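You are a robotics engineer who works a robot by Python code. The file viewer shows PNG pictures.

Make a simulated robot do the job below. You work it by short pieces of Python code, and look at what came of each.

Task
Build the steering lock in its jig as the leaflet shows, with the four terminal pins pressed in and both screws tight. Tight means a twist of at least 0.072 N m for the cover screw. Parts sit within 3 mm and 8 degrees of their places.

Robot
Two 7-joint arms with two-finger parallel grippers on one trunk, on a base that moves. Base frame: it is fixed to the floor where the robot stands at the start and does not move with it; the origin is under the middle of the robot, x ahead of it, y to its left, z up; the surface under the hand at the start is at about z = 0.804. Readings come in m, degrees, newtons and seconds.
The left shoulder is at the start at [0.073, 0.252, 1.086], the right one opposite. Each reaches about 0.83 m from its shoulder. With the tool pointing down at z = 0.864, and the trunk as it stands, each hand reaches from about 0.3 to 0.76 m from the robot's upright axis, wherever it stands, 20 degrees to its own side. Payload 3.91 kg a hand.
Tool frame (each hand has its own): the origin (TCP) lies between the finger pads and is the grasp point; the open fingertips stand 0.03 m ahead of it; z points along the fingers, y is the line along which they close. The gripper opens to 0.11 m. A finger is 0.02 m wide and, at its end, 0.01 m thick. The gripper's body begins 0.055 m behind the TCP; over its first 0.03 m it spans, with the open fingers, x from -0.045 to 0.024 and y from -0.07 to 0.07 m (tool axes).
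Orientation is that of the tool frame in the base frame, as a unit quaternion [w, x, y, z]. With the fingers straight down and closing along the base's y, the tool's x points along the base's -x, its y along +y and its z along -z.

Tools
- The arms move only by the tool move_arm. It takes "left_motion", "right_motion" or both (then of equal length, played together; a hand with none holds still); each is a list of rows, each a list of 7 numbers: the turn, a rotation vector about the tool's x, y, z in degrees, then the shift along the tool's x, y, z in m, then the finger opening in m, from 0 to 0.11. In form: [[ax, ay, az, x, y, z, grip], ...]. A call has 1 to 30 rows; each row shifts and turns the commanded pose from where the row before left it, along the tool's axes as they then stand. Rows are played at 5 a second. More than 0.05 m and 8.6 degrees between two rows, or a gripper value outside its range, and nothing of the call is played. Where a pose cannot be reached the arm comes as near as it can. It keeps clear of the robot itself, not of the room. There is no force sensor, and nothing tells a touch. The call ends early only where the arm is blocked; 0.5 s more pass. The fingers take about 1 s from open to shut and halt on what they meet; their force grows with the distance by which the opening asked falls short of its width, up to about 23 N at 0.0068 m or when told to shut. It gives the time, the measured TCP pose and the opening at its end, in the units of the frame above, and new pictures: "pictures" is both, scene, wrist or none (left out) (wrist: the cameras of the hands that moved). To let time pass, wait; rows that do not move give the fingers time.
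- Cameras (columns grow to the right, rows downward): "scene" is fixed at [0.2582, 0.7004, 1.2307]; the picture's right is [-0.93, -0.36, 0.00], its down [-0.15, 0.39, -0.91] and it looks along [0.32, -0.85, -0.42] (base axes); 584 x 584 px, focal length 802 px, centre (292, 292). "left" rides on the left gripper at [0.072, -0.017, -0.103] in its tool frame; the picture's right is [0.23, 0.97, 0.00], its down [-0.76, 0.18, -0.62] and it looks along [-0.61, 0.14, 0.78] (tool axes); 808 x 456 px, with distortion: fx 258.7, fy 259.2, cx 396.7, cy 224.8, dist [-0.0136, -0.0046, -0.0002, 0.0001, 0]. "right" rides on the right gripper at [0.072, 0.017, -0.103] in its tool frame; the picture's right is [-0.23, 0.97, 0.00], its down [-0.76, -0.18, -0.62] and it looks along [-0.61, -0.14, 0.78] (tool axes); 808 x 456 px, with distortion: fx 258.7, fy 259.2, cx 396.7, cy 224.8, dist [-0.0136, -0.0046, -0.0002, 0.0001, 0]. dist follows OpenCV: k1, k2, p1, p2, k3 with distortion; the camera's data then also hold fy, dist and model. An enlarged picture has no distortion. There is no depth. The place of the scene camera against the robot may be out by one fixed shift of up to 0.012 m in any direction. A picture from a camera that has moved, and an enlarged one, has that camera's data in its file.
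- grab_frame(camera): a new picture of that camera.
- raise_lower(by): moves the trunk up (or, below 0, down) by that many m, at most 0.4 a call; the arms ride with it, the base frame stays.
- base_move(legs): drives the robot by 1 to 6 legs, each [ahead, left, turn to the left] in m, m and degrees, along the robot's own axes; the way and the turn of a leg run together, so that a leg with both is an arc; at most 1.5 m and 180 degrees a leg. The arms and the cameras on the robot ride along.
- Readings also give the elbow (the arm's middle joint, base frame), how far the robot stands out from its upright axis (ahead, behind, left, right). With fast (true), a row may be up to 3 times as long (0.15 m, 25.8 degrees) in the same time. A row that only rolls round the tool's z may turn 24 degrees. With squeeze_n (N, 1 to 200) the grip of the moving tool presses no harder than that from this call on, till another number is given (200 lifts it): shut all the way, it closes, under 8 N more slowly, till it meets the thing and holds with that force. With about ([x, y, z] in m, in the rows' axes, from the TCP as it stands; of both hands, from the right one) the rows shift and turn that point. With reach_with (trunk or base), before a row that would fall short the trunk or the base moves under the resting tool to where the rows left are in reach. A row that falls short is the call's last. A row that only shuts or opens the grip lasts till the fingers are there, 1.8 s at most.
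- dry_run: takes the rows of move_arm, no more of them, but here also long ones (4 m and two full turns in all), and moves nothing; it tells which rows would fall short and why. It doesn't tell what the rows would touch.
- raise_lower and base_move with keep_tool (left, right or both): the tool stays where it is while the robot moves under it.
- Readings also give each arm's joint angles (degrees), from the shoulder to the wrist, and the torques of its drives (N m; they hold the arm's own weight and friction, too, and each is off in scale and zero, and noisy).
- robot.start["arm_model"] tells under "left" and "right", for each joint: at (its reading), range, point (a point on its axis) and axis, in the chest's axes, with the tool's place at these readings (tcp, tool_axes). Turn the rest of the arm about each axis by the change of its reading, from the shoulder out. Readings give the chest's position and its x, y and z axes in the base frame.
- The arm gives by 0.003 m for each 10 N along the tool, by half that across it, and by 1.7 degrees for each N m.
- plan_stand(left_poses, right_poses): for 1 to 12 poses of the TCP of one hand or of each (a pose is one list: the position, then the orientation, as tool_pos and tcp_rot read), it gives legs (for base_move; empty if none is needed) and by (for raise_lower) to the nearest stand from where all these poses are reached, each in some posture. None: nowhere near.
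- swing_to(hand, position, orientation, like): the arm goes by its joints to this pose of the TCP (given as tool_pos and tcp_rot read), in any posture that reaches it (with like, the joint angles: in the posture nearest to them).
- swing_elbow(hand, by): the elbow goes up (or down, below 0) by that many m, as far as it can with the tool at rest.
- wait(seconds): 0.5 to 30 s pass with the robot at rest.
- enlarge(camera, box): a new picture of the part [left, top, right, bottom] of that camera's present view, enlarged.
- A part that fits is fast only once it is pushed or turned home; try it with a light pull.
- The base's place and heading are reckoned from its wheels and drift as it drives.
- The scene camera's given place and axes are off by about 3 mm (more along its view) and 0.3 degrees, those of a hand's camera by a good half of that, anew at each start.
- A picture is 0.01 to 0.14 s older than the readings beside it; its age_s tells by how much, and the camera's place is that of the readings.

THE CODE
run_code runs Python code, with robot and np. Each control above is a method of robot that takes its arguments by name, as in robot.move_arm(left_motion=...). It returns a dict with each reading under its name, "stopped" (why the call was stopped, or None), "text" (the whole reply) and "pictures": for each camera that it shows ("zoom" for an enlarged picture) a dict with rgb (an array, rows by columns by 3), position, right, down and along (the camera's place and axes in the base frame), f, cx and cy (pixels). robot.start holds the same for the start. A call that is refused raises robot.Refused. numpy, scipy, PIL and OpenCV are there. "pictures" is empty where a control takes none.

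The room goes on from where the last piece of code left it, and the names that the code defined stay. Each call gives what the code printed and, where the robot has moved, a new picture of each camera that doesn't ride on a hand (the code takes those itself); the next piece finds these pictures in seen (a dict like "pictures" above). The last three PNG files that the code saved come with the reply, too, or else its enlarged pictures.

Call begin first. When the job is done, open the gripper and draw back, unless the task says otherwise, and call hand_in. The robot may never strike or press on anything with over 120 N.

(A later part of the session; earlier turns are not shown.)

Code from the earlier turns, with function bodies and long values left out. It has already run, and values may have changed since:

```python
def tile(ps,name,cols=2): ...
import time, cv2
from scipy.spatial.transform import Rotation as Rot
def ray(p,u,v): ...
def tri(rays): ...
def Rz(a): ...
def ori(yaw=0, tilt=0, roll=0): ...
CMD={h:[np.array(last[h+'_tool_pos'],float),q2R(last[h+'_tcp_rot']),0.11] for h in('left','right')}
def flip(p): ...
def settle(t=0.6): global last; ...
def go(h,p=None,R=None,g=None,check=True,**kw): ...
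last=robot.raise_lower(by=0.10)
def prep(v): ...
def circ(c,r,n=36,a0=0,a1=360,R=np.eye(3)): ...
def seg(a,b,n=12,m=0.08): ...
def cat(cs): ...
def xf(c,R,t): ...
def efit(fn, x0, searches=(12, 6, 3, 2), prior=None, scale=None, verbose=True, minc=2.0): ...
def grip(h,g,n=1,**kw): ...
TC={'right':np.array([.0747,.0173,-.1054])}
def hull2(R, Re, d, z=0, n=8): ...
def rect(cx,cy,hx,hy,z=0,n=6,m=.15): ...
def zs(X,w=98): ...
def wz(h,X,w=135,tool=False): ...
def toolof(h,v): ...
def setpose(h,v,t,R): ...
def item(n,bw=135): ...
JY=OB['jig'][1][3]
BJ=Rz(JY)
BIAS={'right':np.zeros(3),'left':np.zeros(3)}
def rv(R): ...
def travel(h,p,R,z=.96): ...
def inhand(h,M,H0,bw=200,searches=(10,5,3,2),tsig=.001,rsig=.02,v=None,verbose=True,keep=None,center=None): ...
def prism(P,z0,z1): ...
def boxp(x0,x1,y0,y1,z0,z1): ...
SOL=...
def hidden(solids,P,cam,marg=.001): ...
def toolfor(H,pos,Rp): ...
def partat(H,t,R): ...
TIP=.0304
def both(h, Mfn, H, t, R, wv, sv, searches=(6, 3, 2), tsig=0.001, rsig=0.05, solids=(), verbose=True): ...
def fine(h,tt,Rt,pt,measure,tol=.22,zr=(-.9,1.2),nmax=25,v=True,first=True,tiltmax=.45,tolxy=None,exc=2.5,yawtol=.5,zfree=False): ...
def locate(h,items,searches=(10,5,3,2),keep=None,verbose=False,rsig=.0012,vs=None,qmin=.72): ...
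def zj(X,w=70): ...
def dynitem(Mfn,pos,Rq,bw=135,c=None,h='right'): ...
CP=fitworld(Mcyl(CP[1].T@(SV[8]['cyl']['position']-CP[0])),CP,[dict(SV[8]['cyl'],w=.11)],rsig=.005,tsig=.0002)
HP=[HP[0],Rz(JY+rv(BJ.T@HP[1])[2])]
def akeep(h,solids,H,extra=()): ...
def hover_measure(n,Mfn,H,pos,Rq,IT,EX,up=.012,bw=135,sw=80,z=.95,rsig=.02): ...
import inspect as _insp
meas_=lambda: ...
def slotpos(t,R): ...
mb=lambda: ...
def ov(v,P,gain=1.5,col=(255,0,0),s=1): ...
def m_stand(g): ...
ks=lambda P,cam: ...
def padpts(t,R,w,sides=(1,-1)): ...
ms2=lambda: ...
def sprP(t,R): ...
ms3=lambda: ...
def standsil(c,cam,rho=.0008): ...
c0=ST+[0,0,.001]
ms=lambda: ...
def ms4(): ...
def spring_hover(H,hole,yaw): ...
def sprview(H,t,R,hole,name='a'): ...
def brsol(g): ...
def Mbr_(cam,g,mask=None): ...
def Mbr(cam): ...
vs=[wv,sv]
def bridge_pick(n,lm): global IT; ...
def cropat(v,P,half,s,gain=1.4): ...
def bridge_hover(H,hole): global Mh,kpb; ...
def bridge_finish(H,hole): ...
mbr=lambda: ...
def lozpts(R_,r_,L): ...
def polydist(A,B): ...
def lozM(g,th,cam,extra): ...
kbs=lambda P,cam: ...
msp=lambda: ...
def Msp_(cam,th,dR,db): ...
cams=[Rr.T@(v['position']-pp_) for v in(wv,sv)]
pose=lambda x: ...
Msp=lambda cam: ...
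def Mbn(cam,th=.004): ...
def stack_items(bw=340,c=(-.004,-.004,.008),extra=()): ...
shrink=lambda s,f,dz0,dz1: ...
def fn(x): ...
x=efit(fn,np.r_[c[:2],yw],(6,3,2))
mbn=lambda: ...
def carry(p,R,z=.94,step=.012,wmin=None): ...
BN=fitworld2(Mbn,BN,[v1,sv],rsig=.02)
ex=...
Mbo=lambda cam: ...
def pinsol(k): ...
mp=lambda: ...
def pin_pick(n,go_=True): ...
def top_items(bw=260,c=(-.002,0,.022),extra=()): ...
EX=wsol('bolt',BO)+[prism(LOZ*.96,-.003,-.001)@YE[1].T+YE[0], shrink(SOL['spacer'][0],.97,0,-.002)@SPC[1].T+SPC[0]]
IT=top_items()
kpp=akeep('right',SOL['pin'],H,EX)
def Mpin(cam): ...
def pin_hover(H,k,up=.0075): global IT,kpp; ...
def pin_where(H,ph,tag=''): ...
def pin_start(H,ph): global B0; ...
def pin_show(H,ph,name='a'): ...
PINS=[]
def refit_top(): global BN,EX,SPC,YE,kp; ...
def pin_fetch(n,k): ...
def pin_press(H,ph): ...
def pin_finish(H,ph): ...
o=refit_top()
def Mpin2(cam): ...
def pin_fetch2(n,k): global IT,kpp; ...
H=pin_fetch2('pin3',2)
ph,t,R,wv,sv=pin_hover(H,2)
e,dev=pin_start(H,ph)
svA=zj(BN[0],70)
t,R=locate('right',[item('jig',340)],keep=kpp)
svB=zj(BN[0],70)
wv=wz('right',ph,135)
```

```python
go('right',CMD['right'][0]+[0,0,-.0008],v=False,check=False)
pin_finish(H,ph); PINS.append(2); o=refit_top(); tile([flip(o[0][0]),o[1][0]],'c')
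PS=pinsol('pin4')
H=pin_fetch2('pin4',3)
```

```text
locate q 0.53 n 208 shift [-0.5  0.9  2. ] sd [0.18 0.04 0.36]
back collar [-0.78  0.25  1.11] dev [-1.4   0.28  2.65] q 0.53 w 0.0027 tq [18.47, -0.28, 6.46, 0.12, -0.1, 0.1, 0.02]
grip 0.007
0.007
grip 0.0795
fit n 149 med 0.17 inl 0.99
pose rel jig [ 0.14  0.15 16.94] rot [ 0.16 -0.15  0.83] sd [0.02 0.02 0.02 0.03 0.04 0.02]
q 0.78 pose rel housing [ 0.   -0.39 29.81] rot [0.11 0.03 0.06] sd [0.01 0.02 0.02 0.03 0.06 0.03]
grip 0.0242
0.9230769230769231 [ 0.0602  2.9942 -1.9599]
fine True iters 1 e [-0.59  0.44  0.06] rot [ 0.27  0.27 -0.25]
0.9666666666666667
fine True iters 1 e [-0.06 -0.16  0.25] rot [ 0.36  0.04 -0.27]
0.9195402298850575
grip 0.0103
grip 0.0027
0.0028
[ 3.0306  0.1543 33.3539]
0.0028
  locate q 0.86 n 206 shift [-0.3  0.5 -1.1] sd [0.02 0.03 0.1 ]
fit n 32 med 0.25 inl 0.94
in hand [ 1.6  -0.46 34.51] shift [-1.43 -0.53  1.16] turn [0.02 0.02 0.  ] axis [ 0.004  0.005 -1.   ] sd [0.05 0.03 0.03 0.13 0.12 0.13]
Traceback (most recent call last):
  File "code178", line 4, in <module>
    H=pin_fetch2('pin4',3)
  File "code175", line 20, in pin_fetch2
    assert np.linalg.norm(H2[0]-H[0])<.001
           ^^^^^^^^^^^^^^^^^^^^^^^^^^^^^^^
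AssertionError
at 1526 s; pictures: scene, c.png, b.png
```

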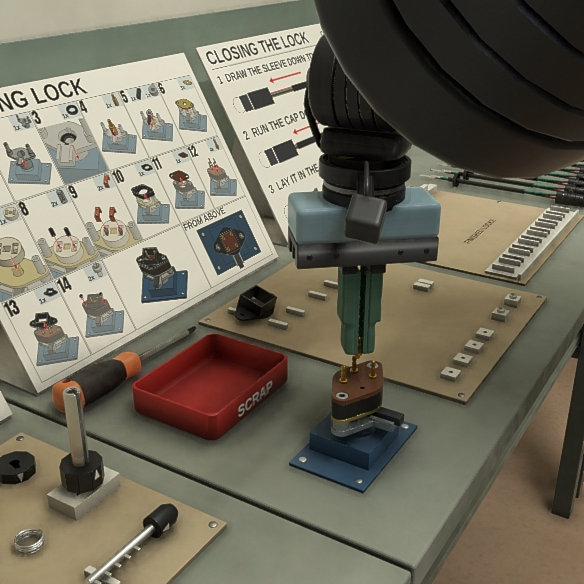

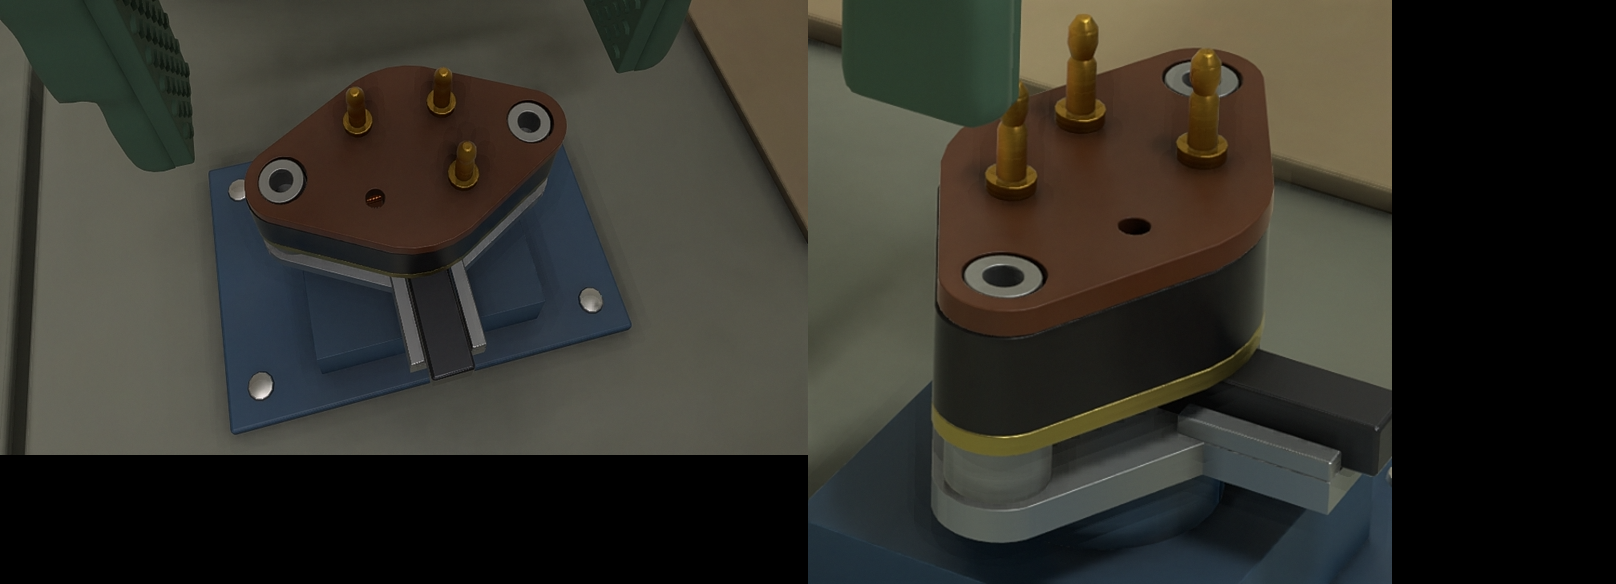

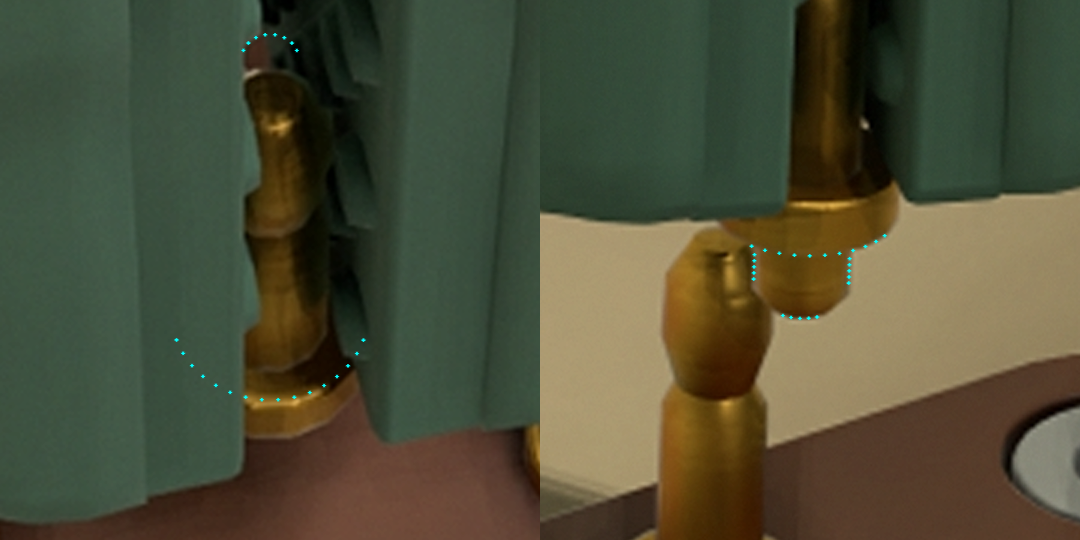

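```python
H=[np.array([.00303,.00007,.03335]),ori(JY).T@Rz(JY)]
t,R=locate('right',IT,keep=kpp,verbose=True)
wv=setpose('right',wz('right',H[0],135,tool=True),t,R); sv=zj(t+R@H[0],50)
H2=both('right',Mpin2,[H[0]+[0,0,.0002],H[1]],t,R,wv,sv,searches=(3,2,2),rsig=.003,tsig=.0003); o2=both.o; a,b=partat(H2,t,R)
tile([cropat(wv,xf(Mpin(b.T@(wv['position']-a)),b,a)[0],90,6)[::-1,::-1],cropat(o2[1][0],o2[1][1],135,4)],'b')
```

```text
locate q 0.86 n 206 shift [-0.3  0.5 -1.1] sd [0.01 0.03 0.09]
fit n 35 med 0.18 inl 0.94
in hand [ 3.55  0.04 33.38] shift [ 0.52 -0.03 -0.17] turn [0.01 0.01 0.  ] axis [-0.  0. -1.] sd [0.03 0.02 0.02 0.1  0.1  0.1 ]
at 1526 s; pictures: b.png
```

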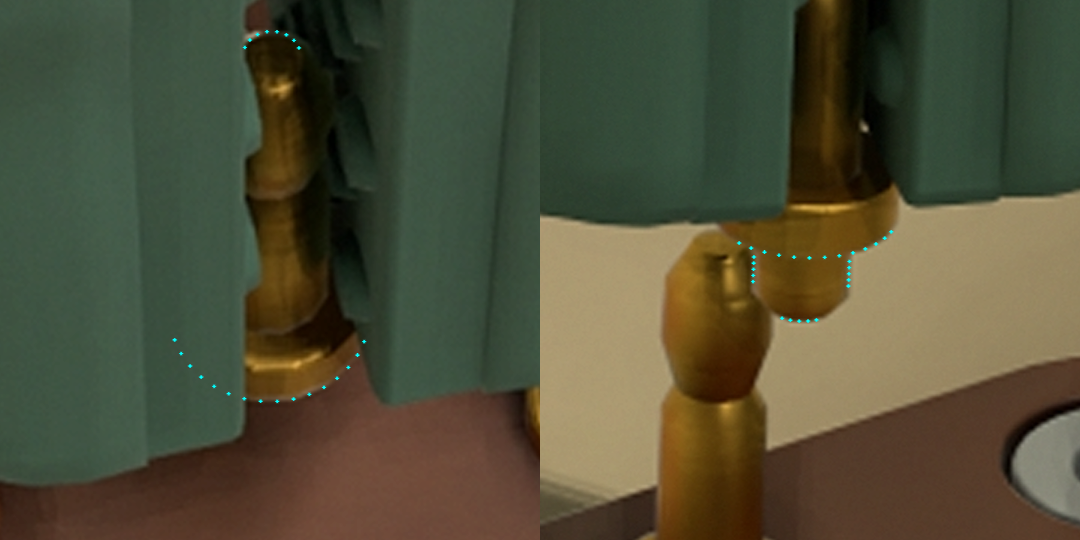

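```python
H=[np.array([.00355,.00007,.03338]),ori(JY).T@Rz(JY)]
ph,t,R,wv,sv=pin_hover(H,3)
e,dev=pin_start(H,ph); pin_show(H,ph,'b')
if dev[2]<1.3 and e[2]<2.6: pin_press(H,ph)
```

```text
fine True iters 4 e [-0.25  0.25 -0.07] rot [ 0.22  0.23 -0.16]
0.799163179916318
fine True iters 10 e [ 0.15  0.08 -0.45] rot [ 0.22  0.22 -0.17]
hover collar [0.09 0.16 4.65] dev [-0. -0. -0.] q 0.79 w 0.0028 tq [19.95, -0.73, 7.77, 0.23, 0.01, 0.02, -0.02]
in collar [0.11 0.17 1.64] dev [ 0.04 -0.    0.03] q 0.63 w 0.0028 tq [20.17, -0.52, 7.81, 0.19, -0.03, 0.03, -0.01]
start collar [0.11 0.17 1.64] dev [ 0.04 -0.    0.03] q 0.63 w 0.0028 tq [20.17, -0.52, 7.81, 0.19, -0.03, 0.03, -0.01]
press0 collar [0.2  0.15 0.2 ] dev [ 0.11 -0.02  0.4 ] q 0.62 w 0.0028 tq [20.15, -0.92, 7.82, 0.15, -0.01, 0.05, -0.02]
press1 collar [0.4  0.45 0.26] dev [0.39 0.22 2.25] q 0.61 w 0.0028 tq [18.64, -0.38, 6.45, -0.26, -0.25, 0.22, -0.01]
press2 collar [-0.37  0.5  -0.42] dev [-0.36  0.31  3.37] q 0.66 w 0.0028 tq [16.79, -0.94, 5.47, -0.19, -0.2, 0.22, -0.02]
press3 collar [-0.44  0.52 -0.6 ] dev [-0.45  0.32  5.  ] q 0.70 w 0.0028 tq [15.95, -0.09, 4.2, 0.05, -0.16, 0.07, 0.0]
[0.3    0.5857 1.621 ] [0.3341 0.3319 0.7156] 0.95
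at 1559 s; pictures: scene, b.png, a.png
```

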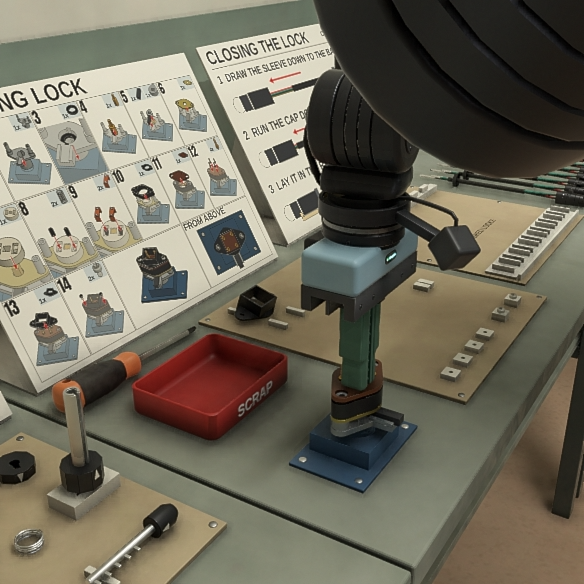

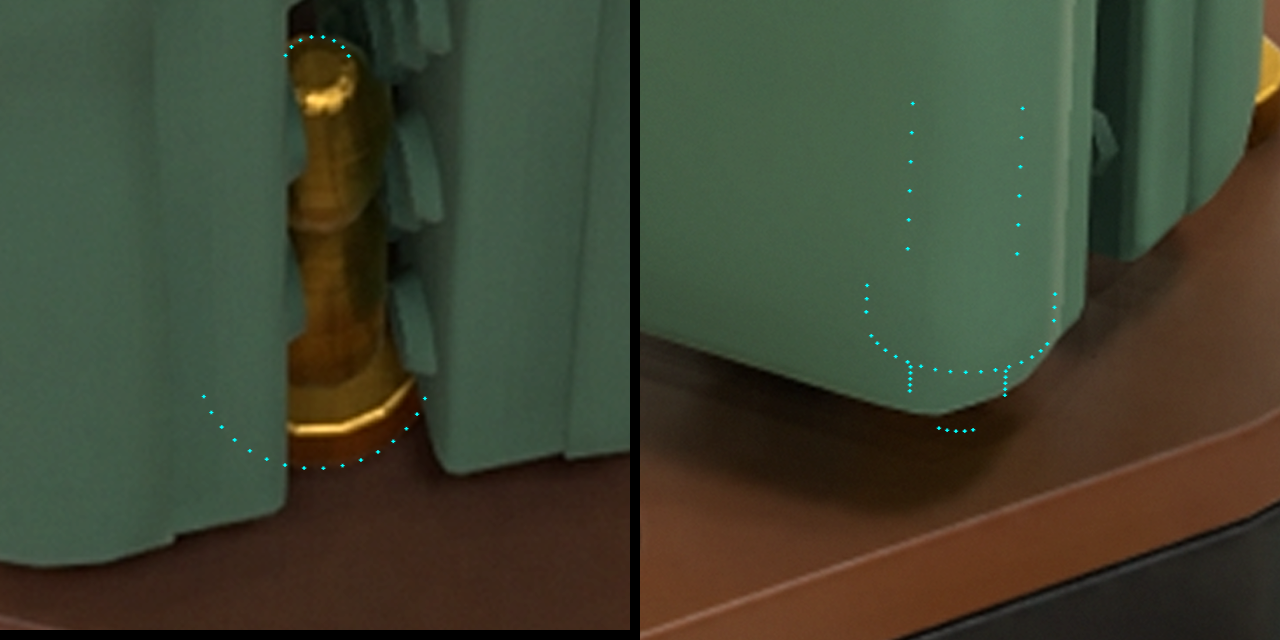

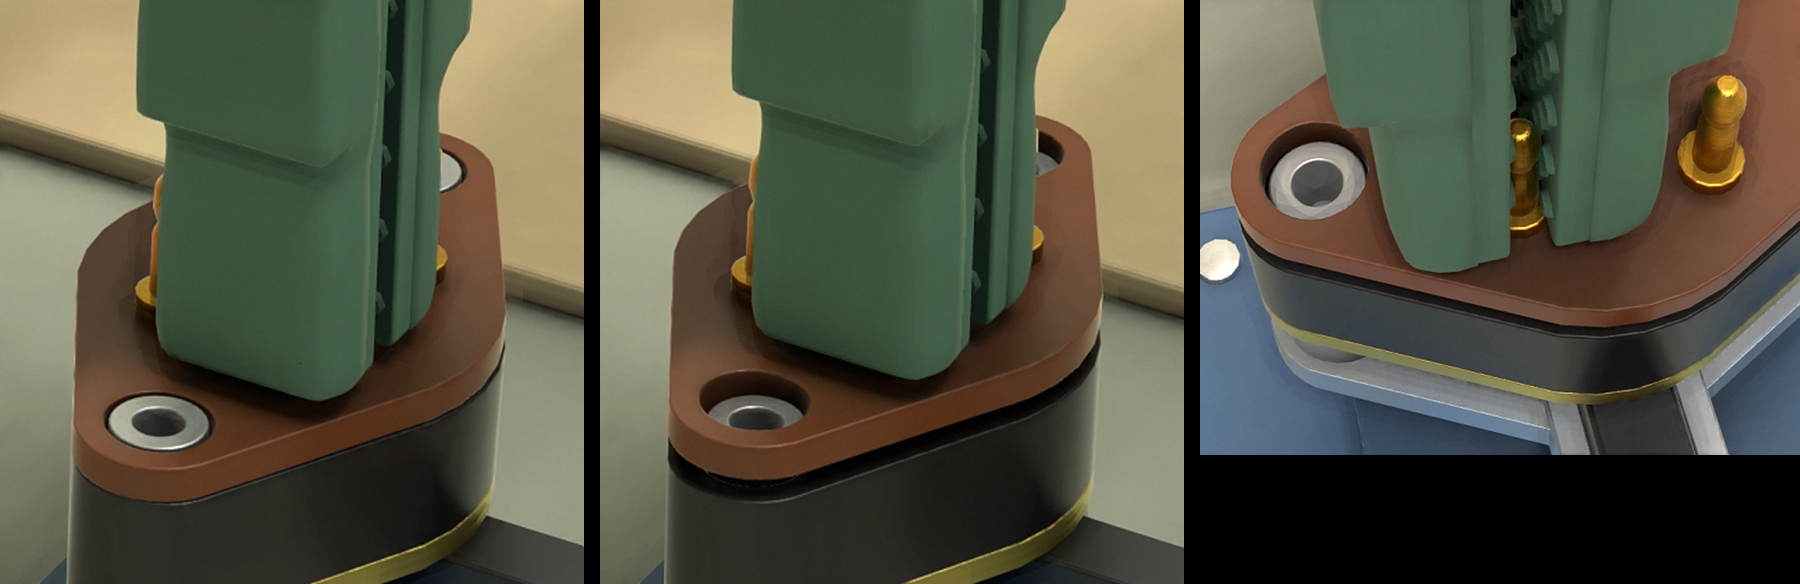

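```python
go('right',CMD['right'][0]+[0,0,-.0006],v=False,check=False)
pin_finish(H,ph); PINS.append(3); o=refit_top(); tile([flip(o[0][0]),o[1][0]],'c')
cc=np.array([.5985,-.083,.82]); CV=[]
travel('right',cc+[0,0,.085],ori(JY),z=.96)
for yaw in (JY,JY+90):
    go('right',cc+[0,0,.085],ori(yaw),v=False); settle(.5)
    CV.append(wz('right',cc,200))
svc=zs(cc,70)
tile([np.vstack([np.clip(flip(v)*1.8,0,255).astype(np.uint8) for v in CV]),cv2.resize(np.clip(svc['rgb']*2.,0,255).astype(np.uint8),None,fx=1.5,fy=1.5,interpolation=cv2.INTER_CUBIC)],'a')
```

```text
back collar [ 0.    0.65 -0.34] dev [0.04 0.5  2.36] q 0.60 w 0.0028 tq [19.69, 0.46, 6.8, -0.4, -0.42, -0.05, -0.02]
grip 0.0118
0.0067
grip 0.08
fit n 151 med 0.22 inl 0.99
pose rel jig [ 0.07 -0.34 16.98] rot [ 0.14 -0.13  0.84] sd [0.02 0.03 0.02 0.03 0.05 0.02]
q 0.70 pose rel housing [ 0.05  0.17 29.77] rot [ 0.11  0.02 -0.07] sd [0.02 0.04 0.03 0.05 0.12 0.05]
at 1575 s; pictures: scene, c.png, a.png
```

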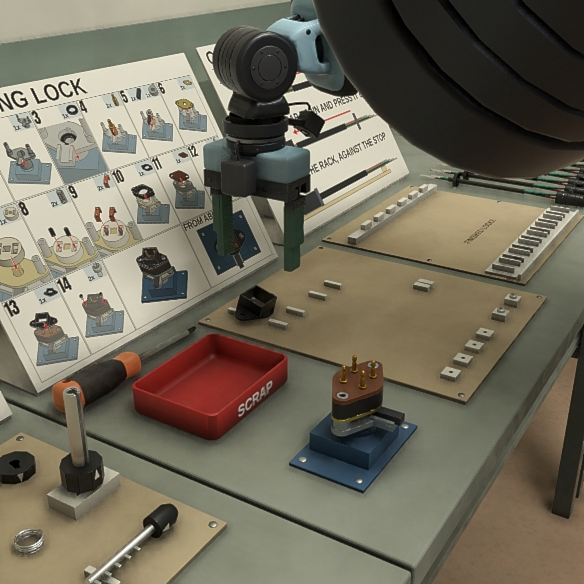

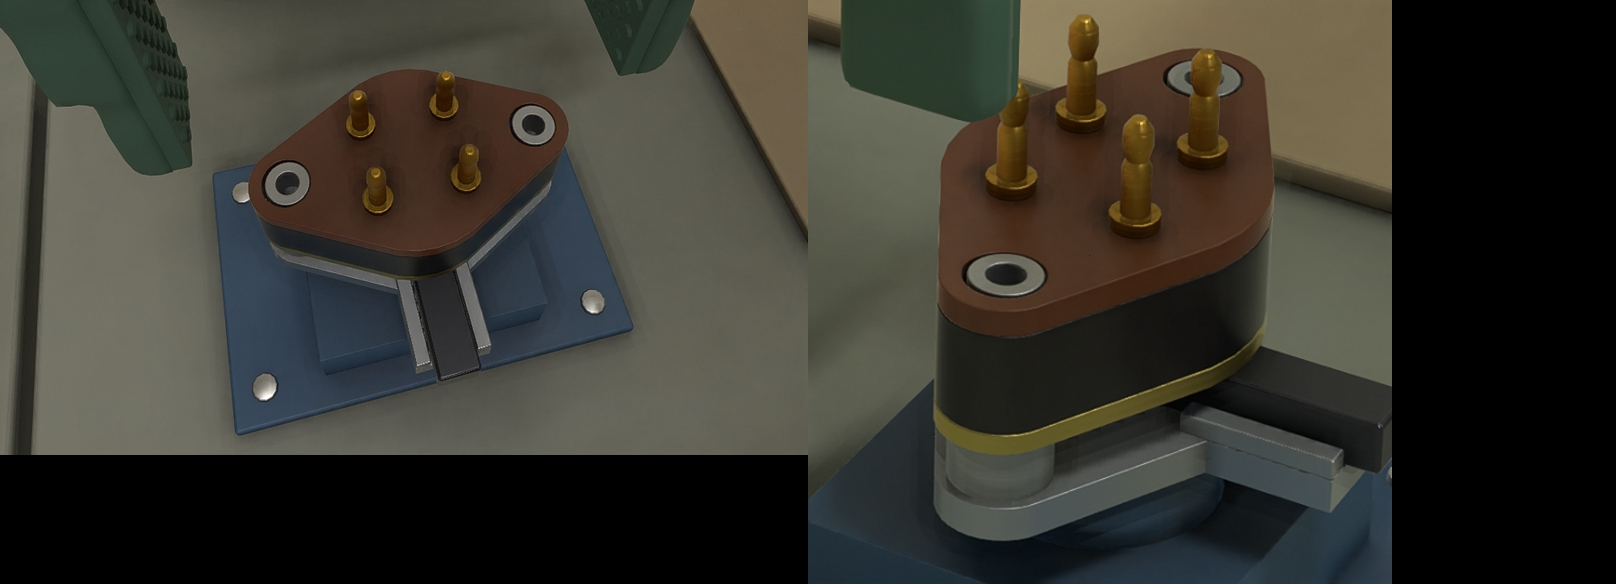

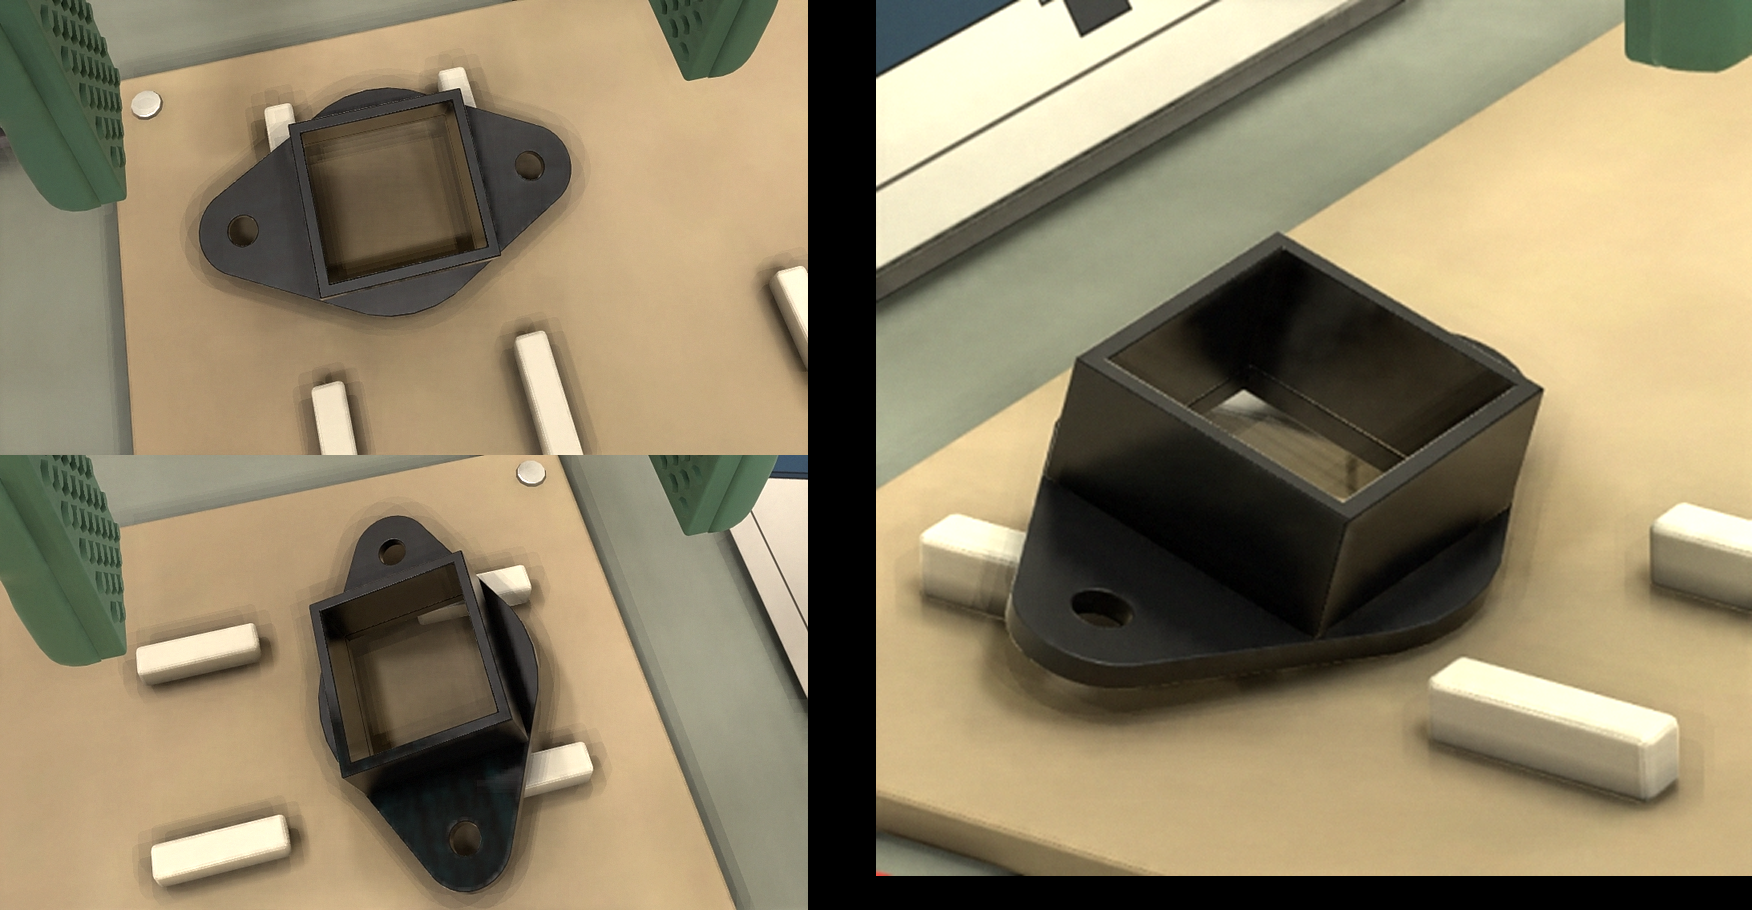

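```python
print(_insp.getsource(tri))
sc_=[((u-876)/1.5,w/1.5) for u,w in[(1077,358),(1279,234),(1543,390),(1346,519)]]   # (+x,+y),(+x,-y),(-x,-y),(-x,+y)
w0=[(808-u,455-w) for u,w in[(289,125),(461,89),(500,254),(322,297)]]
w1=[(808-u,455-(w-455)) for u,w in[(462,551),(511,720),(342,776),(310,606)]]
def tri3(obs):
    A=np.zeros((3,3)); b=np.zeros(3)
    for v,(u,w) in obs:
        d=ray(v,u,w); d=d/np.linalg.norm(d); M=np.eye(3)-np.outer(d,d); A+=M; b+=M@v['position']
    return np.linalg.solve(A,b)
C=np.array([tri3([(svc,a),(CV[0],b),(CV[1],c)]) for a,b,c in zip(sc_,w0,w1)]); print(C)
ex=(C[0]+C[1]-C[2]-C[3])/2; ey=(C[0]+C[3]-C[1]-C[2])/2; print(np.linalg.norm(ex),np.linalg.norm(ey))
ex/=np.linalg.norm(ex); ey-=ex*(ex@ey); ey/=np.linalg.norm(ey); Rc=np.stack([ex,ey,np.cross(ex,ey)],1); print(rv(BJ.T@Rc))
CG=np.array([.0157,.0167,.0017,.014,.003,.0028,.0219,.0084])
def covsol(g): return [boxp(-g[0],g[0],-g[1],g[1],0,g[3]),prism(lozpts(g[6],g[7],.029)[::3],-g[4],0)]
def Mcv_(cam,g,g0=None):
    g0=g if g0 is None else g0
    def build(g):
        top=cat(hull2(g[6],g[7],.029)); P,T=top
        parts=[cat(rect(0,0,g[0],g[1],g[3],n=10,m=.08)),cat(rect(0,0,g[0]-g[2],g[1]-g[2],g[3],n=10,m=.1)),top,(P-[0,0,g[4]],T),cat([circ((0,s*.029,0),g[5],14) for s in(1,-1)]),
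               cat([seg((a*g[0],b*g[1],0),(a*g[0],b*g[1],g[3]),6) for a in(1,-1) for b in(1,-1)])]
        return parts
    ps=build(g); p0=build(g0); sol=covsol(g0); out=[ps[0],ps[1]]
    P,T=p0[2]; nrm=np.c_[T[:,1],-T[:,0],0*T[:,0]]; nrm*=np.sign((nrm[:,:2]*P[:,:2]).sum(1))[:,None]; d=cam-P; d/=np.linalg.norm(d,axis=1)[:,None]; f=(nrm*d).sum(1)
    k=(f<0)&~hidden(sol[:1],P,cam,.0008); out.append((ps[2][0][k],ps[2][1][k]))
    k=(f>.08)&~hidden(sol[:1],p0[3][0],cam,.0008); out.append((ps[3][0][k],ps[3][1][k]))
    k=~hidden(sol[:1],p0[4][0],cam,.0008); out.append((ps[4][0][k],ps[4][1][k]))
    P=p0[5][0]; k=((cam[0]-P[:,0])*np.sign(P[:,0])>0)!=((cam[1]-P[:,1])*np.sign(P[:,1])>0); out.append((ps[5][0][k],ps[5][1][k]))
    return cat(out)
c0=C.mean(0)-Rc[:,2]*CG[3]; vs=[svc]+CV; [prep(v) for v in vs]; cams=[Rc.T@(v['position']-c0) for v in vs]; tps=[toolof('right',v) for v in CV]
def fn(x):
    Rr=Rot.from_rotvec(x[3:6]).as_matrix()@Rc; c=c0+x[:3]; g=x[6:14]; out=[]
    for i,v in enumerate(vs):
        if i: v=setpose('right',v,tps[i-1][0]+x[14+3*(i-1):17+3*(i-1)],tps[i-1][1])
        out.append((v,*xf(Mcv_(cams[i],g,CG),Rr,c)))
    return out
x=efit(fn,np.r_[np.zeros(6),CG,np.zeros(6)],(10,6,3,2),prior=lambda x:x[14:]/.001*.5,scale=.001); print(c0+x[:3],x[6:]*1000,efit.sd*1000)
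CP=[c0+x[:3],Rot.from_rotvec(x[3:6]).as_matrix()@Rc]; print(rv(BJ.T@CP[1])); o=fn(x)
tile([np.vstack([ov(*q[:2],gain=1.8)[::-1,::-1] for q in o[1:]]),ov(*o[0][:2],gain=2.,s=1.5)],'a')
```

```text
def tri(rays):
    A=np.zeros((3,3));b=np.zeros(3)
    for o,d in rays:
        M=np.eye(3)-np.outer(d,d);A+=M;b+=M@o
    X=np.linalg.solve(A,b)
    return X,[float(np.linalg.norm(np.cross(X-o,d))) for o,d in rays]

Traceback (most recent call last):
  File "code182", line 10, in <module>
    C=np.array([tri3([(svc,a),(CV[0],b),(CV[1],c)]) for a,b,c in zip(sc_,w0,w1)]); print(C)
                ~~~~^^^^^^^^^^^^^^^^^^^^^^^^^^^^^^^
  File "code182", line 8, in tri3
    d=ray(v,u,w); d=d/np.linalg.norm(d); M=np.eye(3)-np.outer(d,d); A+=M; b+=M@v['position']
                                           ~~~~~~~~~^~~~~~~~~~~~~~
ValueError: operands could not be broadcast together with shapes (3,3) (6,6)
at 1575 s; pictures: none, as the robot has not moved
```

```python
tri3=lambda obs:tri([ray(v,u,w) for v,(u,w) in obs])[0]
C=np.array([tri3([(svc,a),(CV[0],b),(CV[1],c)]) for a,b,c in zip(sc_,w0,w1)]); print(C)
ex=(C[0]+C[1]-C[2]-C[3])/2; ey=(C[0]+C[3]-C[1]-C[2])/2; print(np.linalg.norm(ex),np.linalg.norm(ey))
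ex/=np.linalg.norm(ex); ey-=ex*(ex@ey); ey/=np.linalg.norm(ey); Rc=np.stack([ex,ey,np.cross(ex,ey)],1); print(rv(BJ.T@Rc))
CG=np.array([.0157,.0167,.0017,.014,.003,.0028,.0219,.0084])
def covsol(g): return [boxp(-g[0],g[0],-g[1],g[1],0,g[3]),prism(lozpts(g[6],g[7],.029)[::3],-g[4],0)]
def Mcv_(cam,g,g0=None):
    g0=g if g0 is None else g0
    def build(g):
        top=cat(hull2(g[6],g[7],.029)); P,T=top
        parts=[cat(rect(0,0,g[0],g[1],g[3],n=10,m=.08)),cat(rect(0,0,g[0]-g[2],g[1]-g[2],g[3],n=10,m=.1)),top,(P-[0,0,g[4]],T),cat([circ((0,s*.029,0),g[5],14) for s in(1,-1)]),
               cat([seg((a*g[0],b*g[1],0),(a*g[0],b*g[1],g[3]),6) for a in(1,-1) for b in(1,-1)])]
        return parts
    ps=build(g); key=(tuple(cam),tuple(g0))
    if key not in Mcv_.c:
        p0=build(g0); sol=covsol(g0)
        P,T=p0[2]; nrm=np.c_[T[:,1],-T[:,0],0*T[:,0]]; nrm*=np.sign((nrm[:,:2]*P[:,:2]).sum(1))[:,None]; d=cam-P; d/=np.linalg.norm(d,axis=1)[:,None]; f=(nrm*d).sum(1)
        Q=p0[5][0]
        Mcv_.c[key]=[slice(None),slice(None),(f<0)&~hidden(sol[:1],P,cam,.0008),(f>.08)&~hidden(sol[:1],p0[3][0],cam,.0008),~hidden(sol[:1],p0[4][0],cam,.0008),((cam[0]-Q[:,0])*np.sign(Q[:,0])>0)!=((cam[1]-Q[:,1])*np.sign(Q[:,1])>0)]
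    return cat([(a[k],b[k]) for (a,b),k in zip(ps,Mcv_.c[key])])
Mcv_.c={}
c0=C.mean(0)-Rc[:,2]*CG[3]; vs=[svc]+CV; [prep(v) for v in vs]; cams=[Rc.T@(v['position']-c0) for v in vs]; tps=[toolof('right',v) for v in CV]
def fn(x):
    Rr=Rot.from_rotvec(x[3:6]).as_matrix()@Rc; c=c0+x[:3]; g=x[6:14]; out=[]
    for i,v in enumerate(vs):
        if i: v=setpose('right',v,tps[i-1][0]+x[14+3*(i-1):17+3*(i-1)],tps[i-1][1])
        out.append((v,*xf(Mcv_(cams[i],g,CG),Rr,c)))
    return out
x=efit(fn,np.r_[np.zeros(6),CG,np.zeros(6)],(10,6,3,2),prior=lambda x:x[14:]/.001*.5,scale=.001); print(c0+x[:3],x[6:]*1000,efit.sd*1000)
CP=[c0+x[:3],Rot.from_rotvec(x[3:6]).as_matrix()@Rc]; print(rv(BJ.T@CP[1])); o=fn(x)
tile([np.vstack([ov(*q[:2],gain=1.8)[::-1,::-1] for q in o[1:]]),ov(*o[0][:2],gain=2.,s=1.5)],'a')
```

```text
[[ 0.6164 -0.0689  0.8316]
 [ 0.61   -0.1016  0.8316]
 [ 0.5809 -0.0957  0.8227]
 [ 0.5871 -0.0634  0.8226]]
0.03107336820419821 0.033072784497022965
[ -0.0463 -16.75    -0.2014]
fit n 465 med 0.29 inl 0.82
[ 0.6025 -0.0831  0.8138] [15.6515 16.5753  1.8548 14.0873  2.5541  2.928  21.853   8.3776  0.2237 -0.127  -0.971  -0.0687 -0.0845  0.4679] [0.2321 0.5149 0.2771 0.8984 1.2864 0.6945 0.0238 0.0216 0.0213 0.0551 0.0711 0.0247 0.0257 0.0311 0.2222 0.5078 0.275  0.2242 0.5363 0.2984]
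[ -0.0649 -16.9718   0.0116]
at 1575 s; pictures: a.png
```

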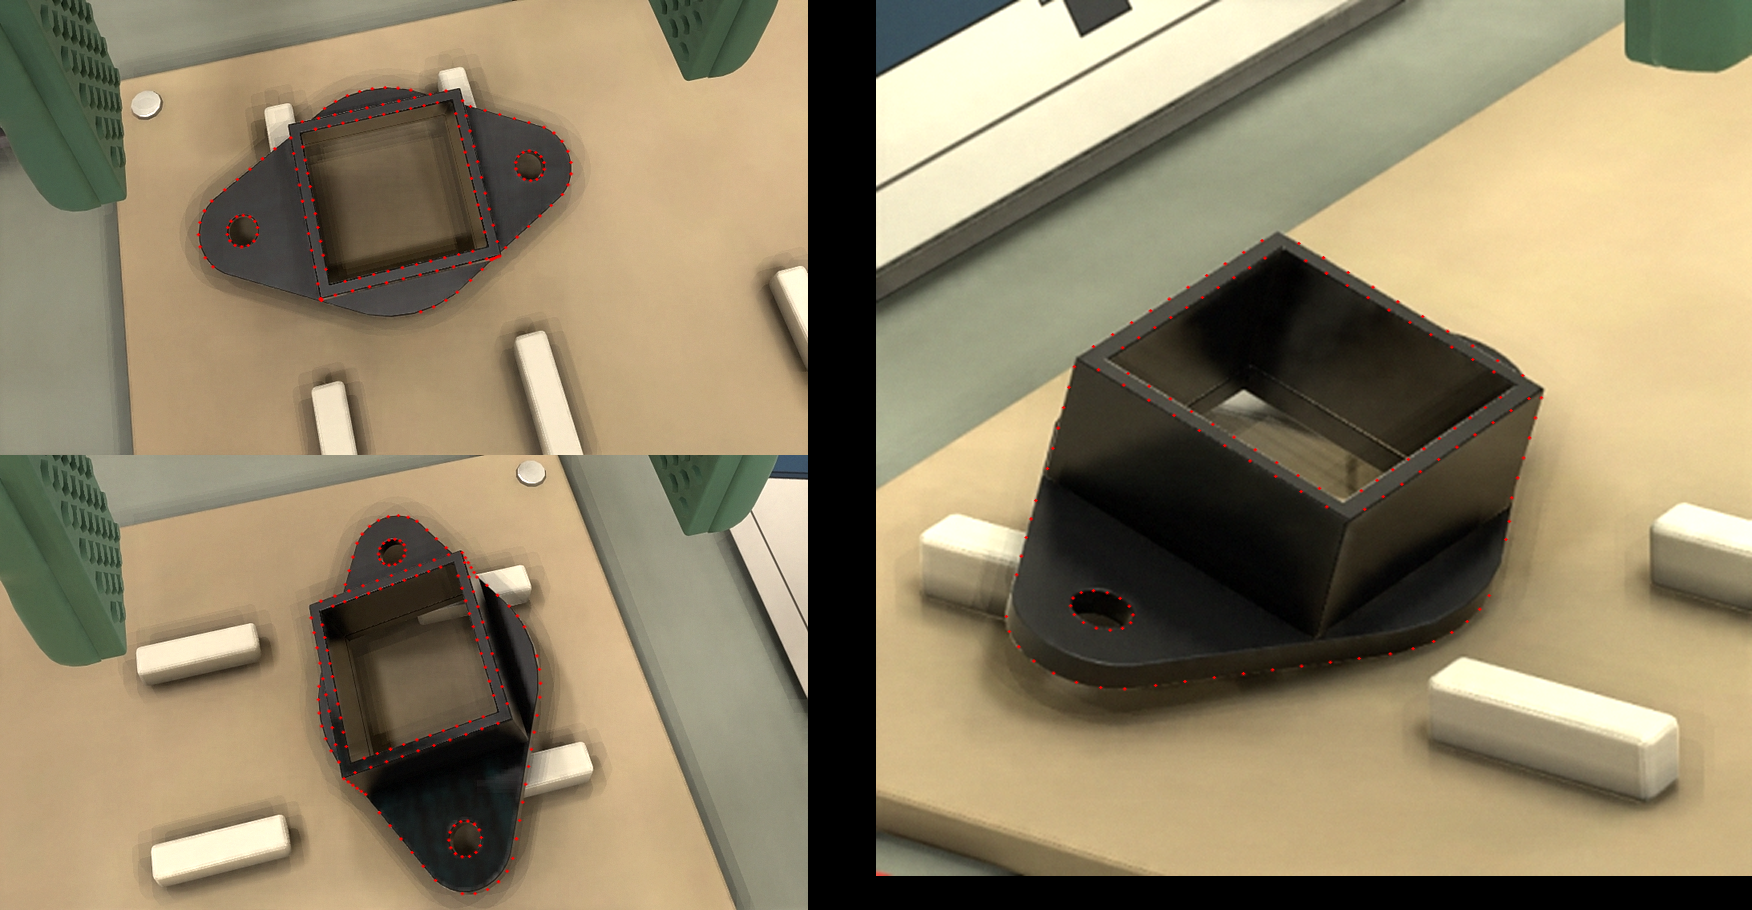

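```python
CG=x[6:14].copy(); Mcv=lambda cam:Mcv_(np.round(cam,3),CG); SOL['cover']=covsol(CG)
Rp=CP[1]@ori(90); tt=CP[0]+CP[1]@[0,0,.004+TIP]; up_=CP[1][:,2]
go('right',tt+up_*.045,Rp,astep=5,v=False); grip('right',.043,squeeze_n=12); settle(.5)
mcv=lambda:locate('right',dynitem(Mcv,CP[0],CP[1],240))
t,R=mcv(); BIAS['right']=t-CMD['right'][0]; print(locate.q,locate.sd*1000,BIAS['right']*1000)
t,R,ok=fine('right',tt+up_*.015,Rp,(0,0,.03),mcv,tol=.8,zr=(-1.5,1.5)); print(locate.q)
t,R,ok=fine('right',tt,Rp,(0,0,.03),mcv,tolxy=(.7,.3),zr=(-.8,.8),nmax=25); print(locate.q,CP[1].T@(t-tt)*1000)
sv=zs(CP[0],80); w=last['right_grip_width']
P=np.vstack([padpts(t,R,w),xf(Mcv(CP[1].T@(sv['position']-CP[0])),CP[1],CP[0])[0]])
tile([ov(sv,P,s=1.5),ov(*locate.o[0][:2])[::-1,::-1]],'a')
```

```text
grip 0.0454
0.6627906976744186 [0.0657 0.05   0.1169 0.7707 1.0949 1.0402] [-0.6322  0.7978 -1.4105]
fine True iters 1 e [0.3  0.28 0.16] rot [ 0.34  0.08 -0.18]
0.7161290322580646
fine True iters 2 e [ 0.06 -0.09  0.49] rot [ 0.38  0.15 -0.08]
0.75 [ 0.4224 -0.1414  0.4371]
at 1584 s; pictures: scene, a.png
```

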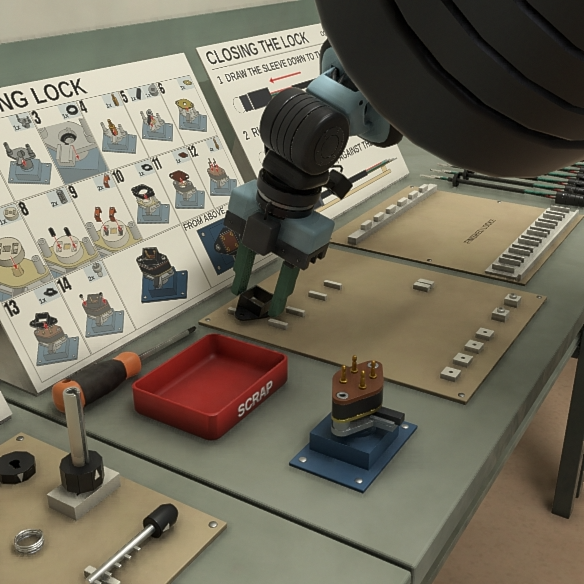

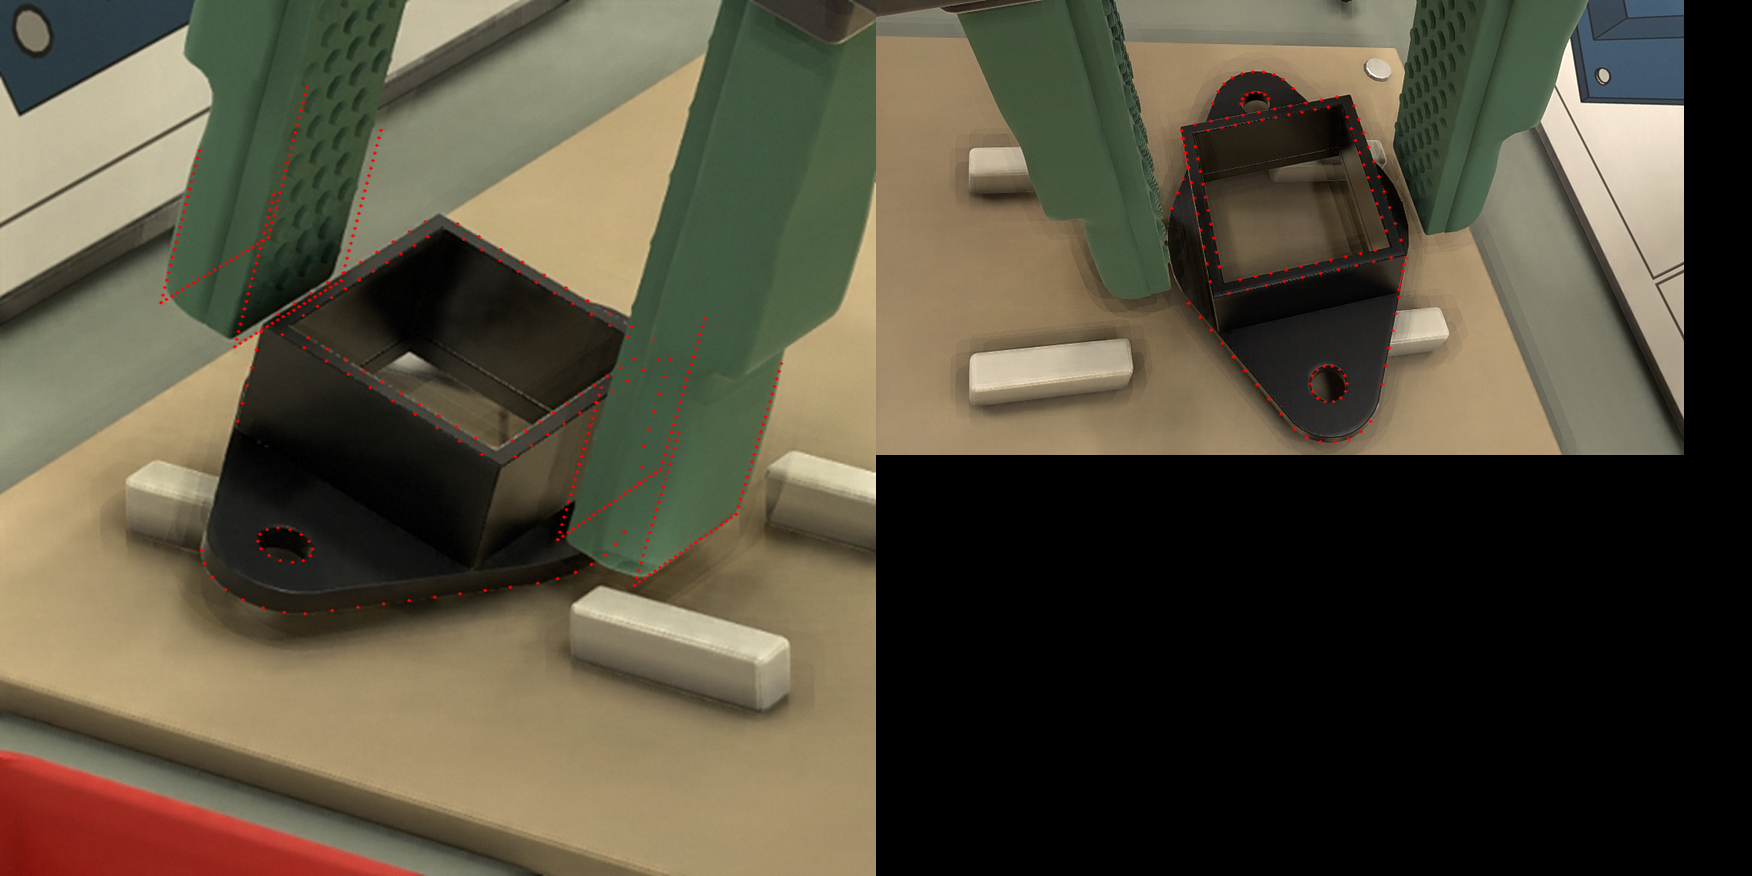

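```python
grip('right',0,squeeze_n=4); settle(1.); grip('right',0,squeeze_n=10); settle(.5); print(last['right_grip_width'])
H=[R.T@(CP[0]-t),R.T@CP[1]]; print(H[0]*1000)
go('right',CMD['right'][0]+[0,0,.03],step=.005,v=False,check=False); settle(.5); print(last['right_grip_width'])
H=inhand('right',Mcv(H[1].T@(TC['right']-H[0])),H,240)
Rq=HP[1].copy(); pos=HP[0]+[0,0,.0299+.0025]; pp=np.array([0,0,-.0025])
tt,Rt=toolfor(H,pos+[0,0,.04],Rq); carry(tt,Rt,z=.94)
IT=top_items(340,(-.004,-.004,.012))
t,R=locate('right',IT,keep=akeep('right',SOL['cover'],H,EX)); BIAS['right']=t-CMD['right'][0]; print(locate.q,BIAS['right']*1000)
H,o=hover_measure('cover',Mcv,H,pos,Rq,IT,EX,up=.022,bw=240,sw=97,z=.9)
tile([ov(*o[2][:2],s=1.5),np.vstack([ov(*o[0][:2])[::-1,::-1],ov(*o[1][:2])[::-1,::-1]])],'a')
```

```text
grip 0.0312
grip 0.0311
0.0311
[-0.023   0.2129 34.8383]
0.031
fit n 128 med 0.25 inl 0.73
in hand [ 0.13 -0.15 35.09] shift [ 0.15 -0.36  0.25] turn [ 0.2  -0.2  -0.05] sd [0.06 0.03 0.1  0.11 0.06 0.05]
0.7342657342657343 [ 1.1161 -0.1366 -0.9943]
fine True iters 1 e [0.07 0.02 1.2 ] rot [ 0.38  0.38 -0.15]
locate q 0.76 [0.03 0.04 0.16]
fit n 208 med 0.35 inl 0.73
in hand [ 0.27  0.03 35.02] shift [ 0.15  0.18 -0.07] turn [ 0.6  -0.08 -0.01] axis [ 0.001  0.02  -1.   ] sd [0.03 0.03 0.02 0.14 0.07 0.07]
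at 1599 s; pictures: scene, a.png
```

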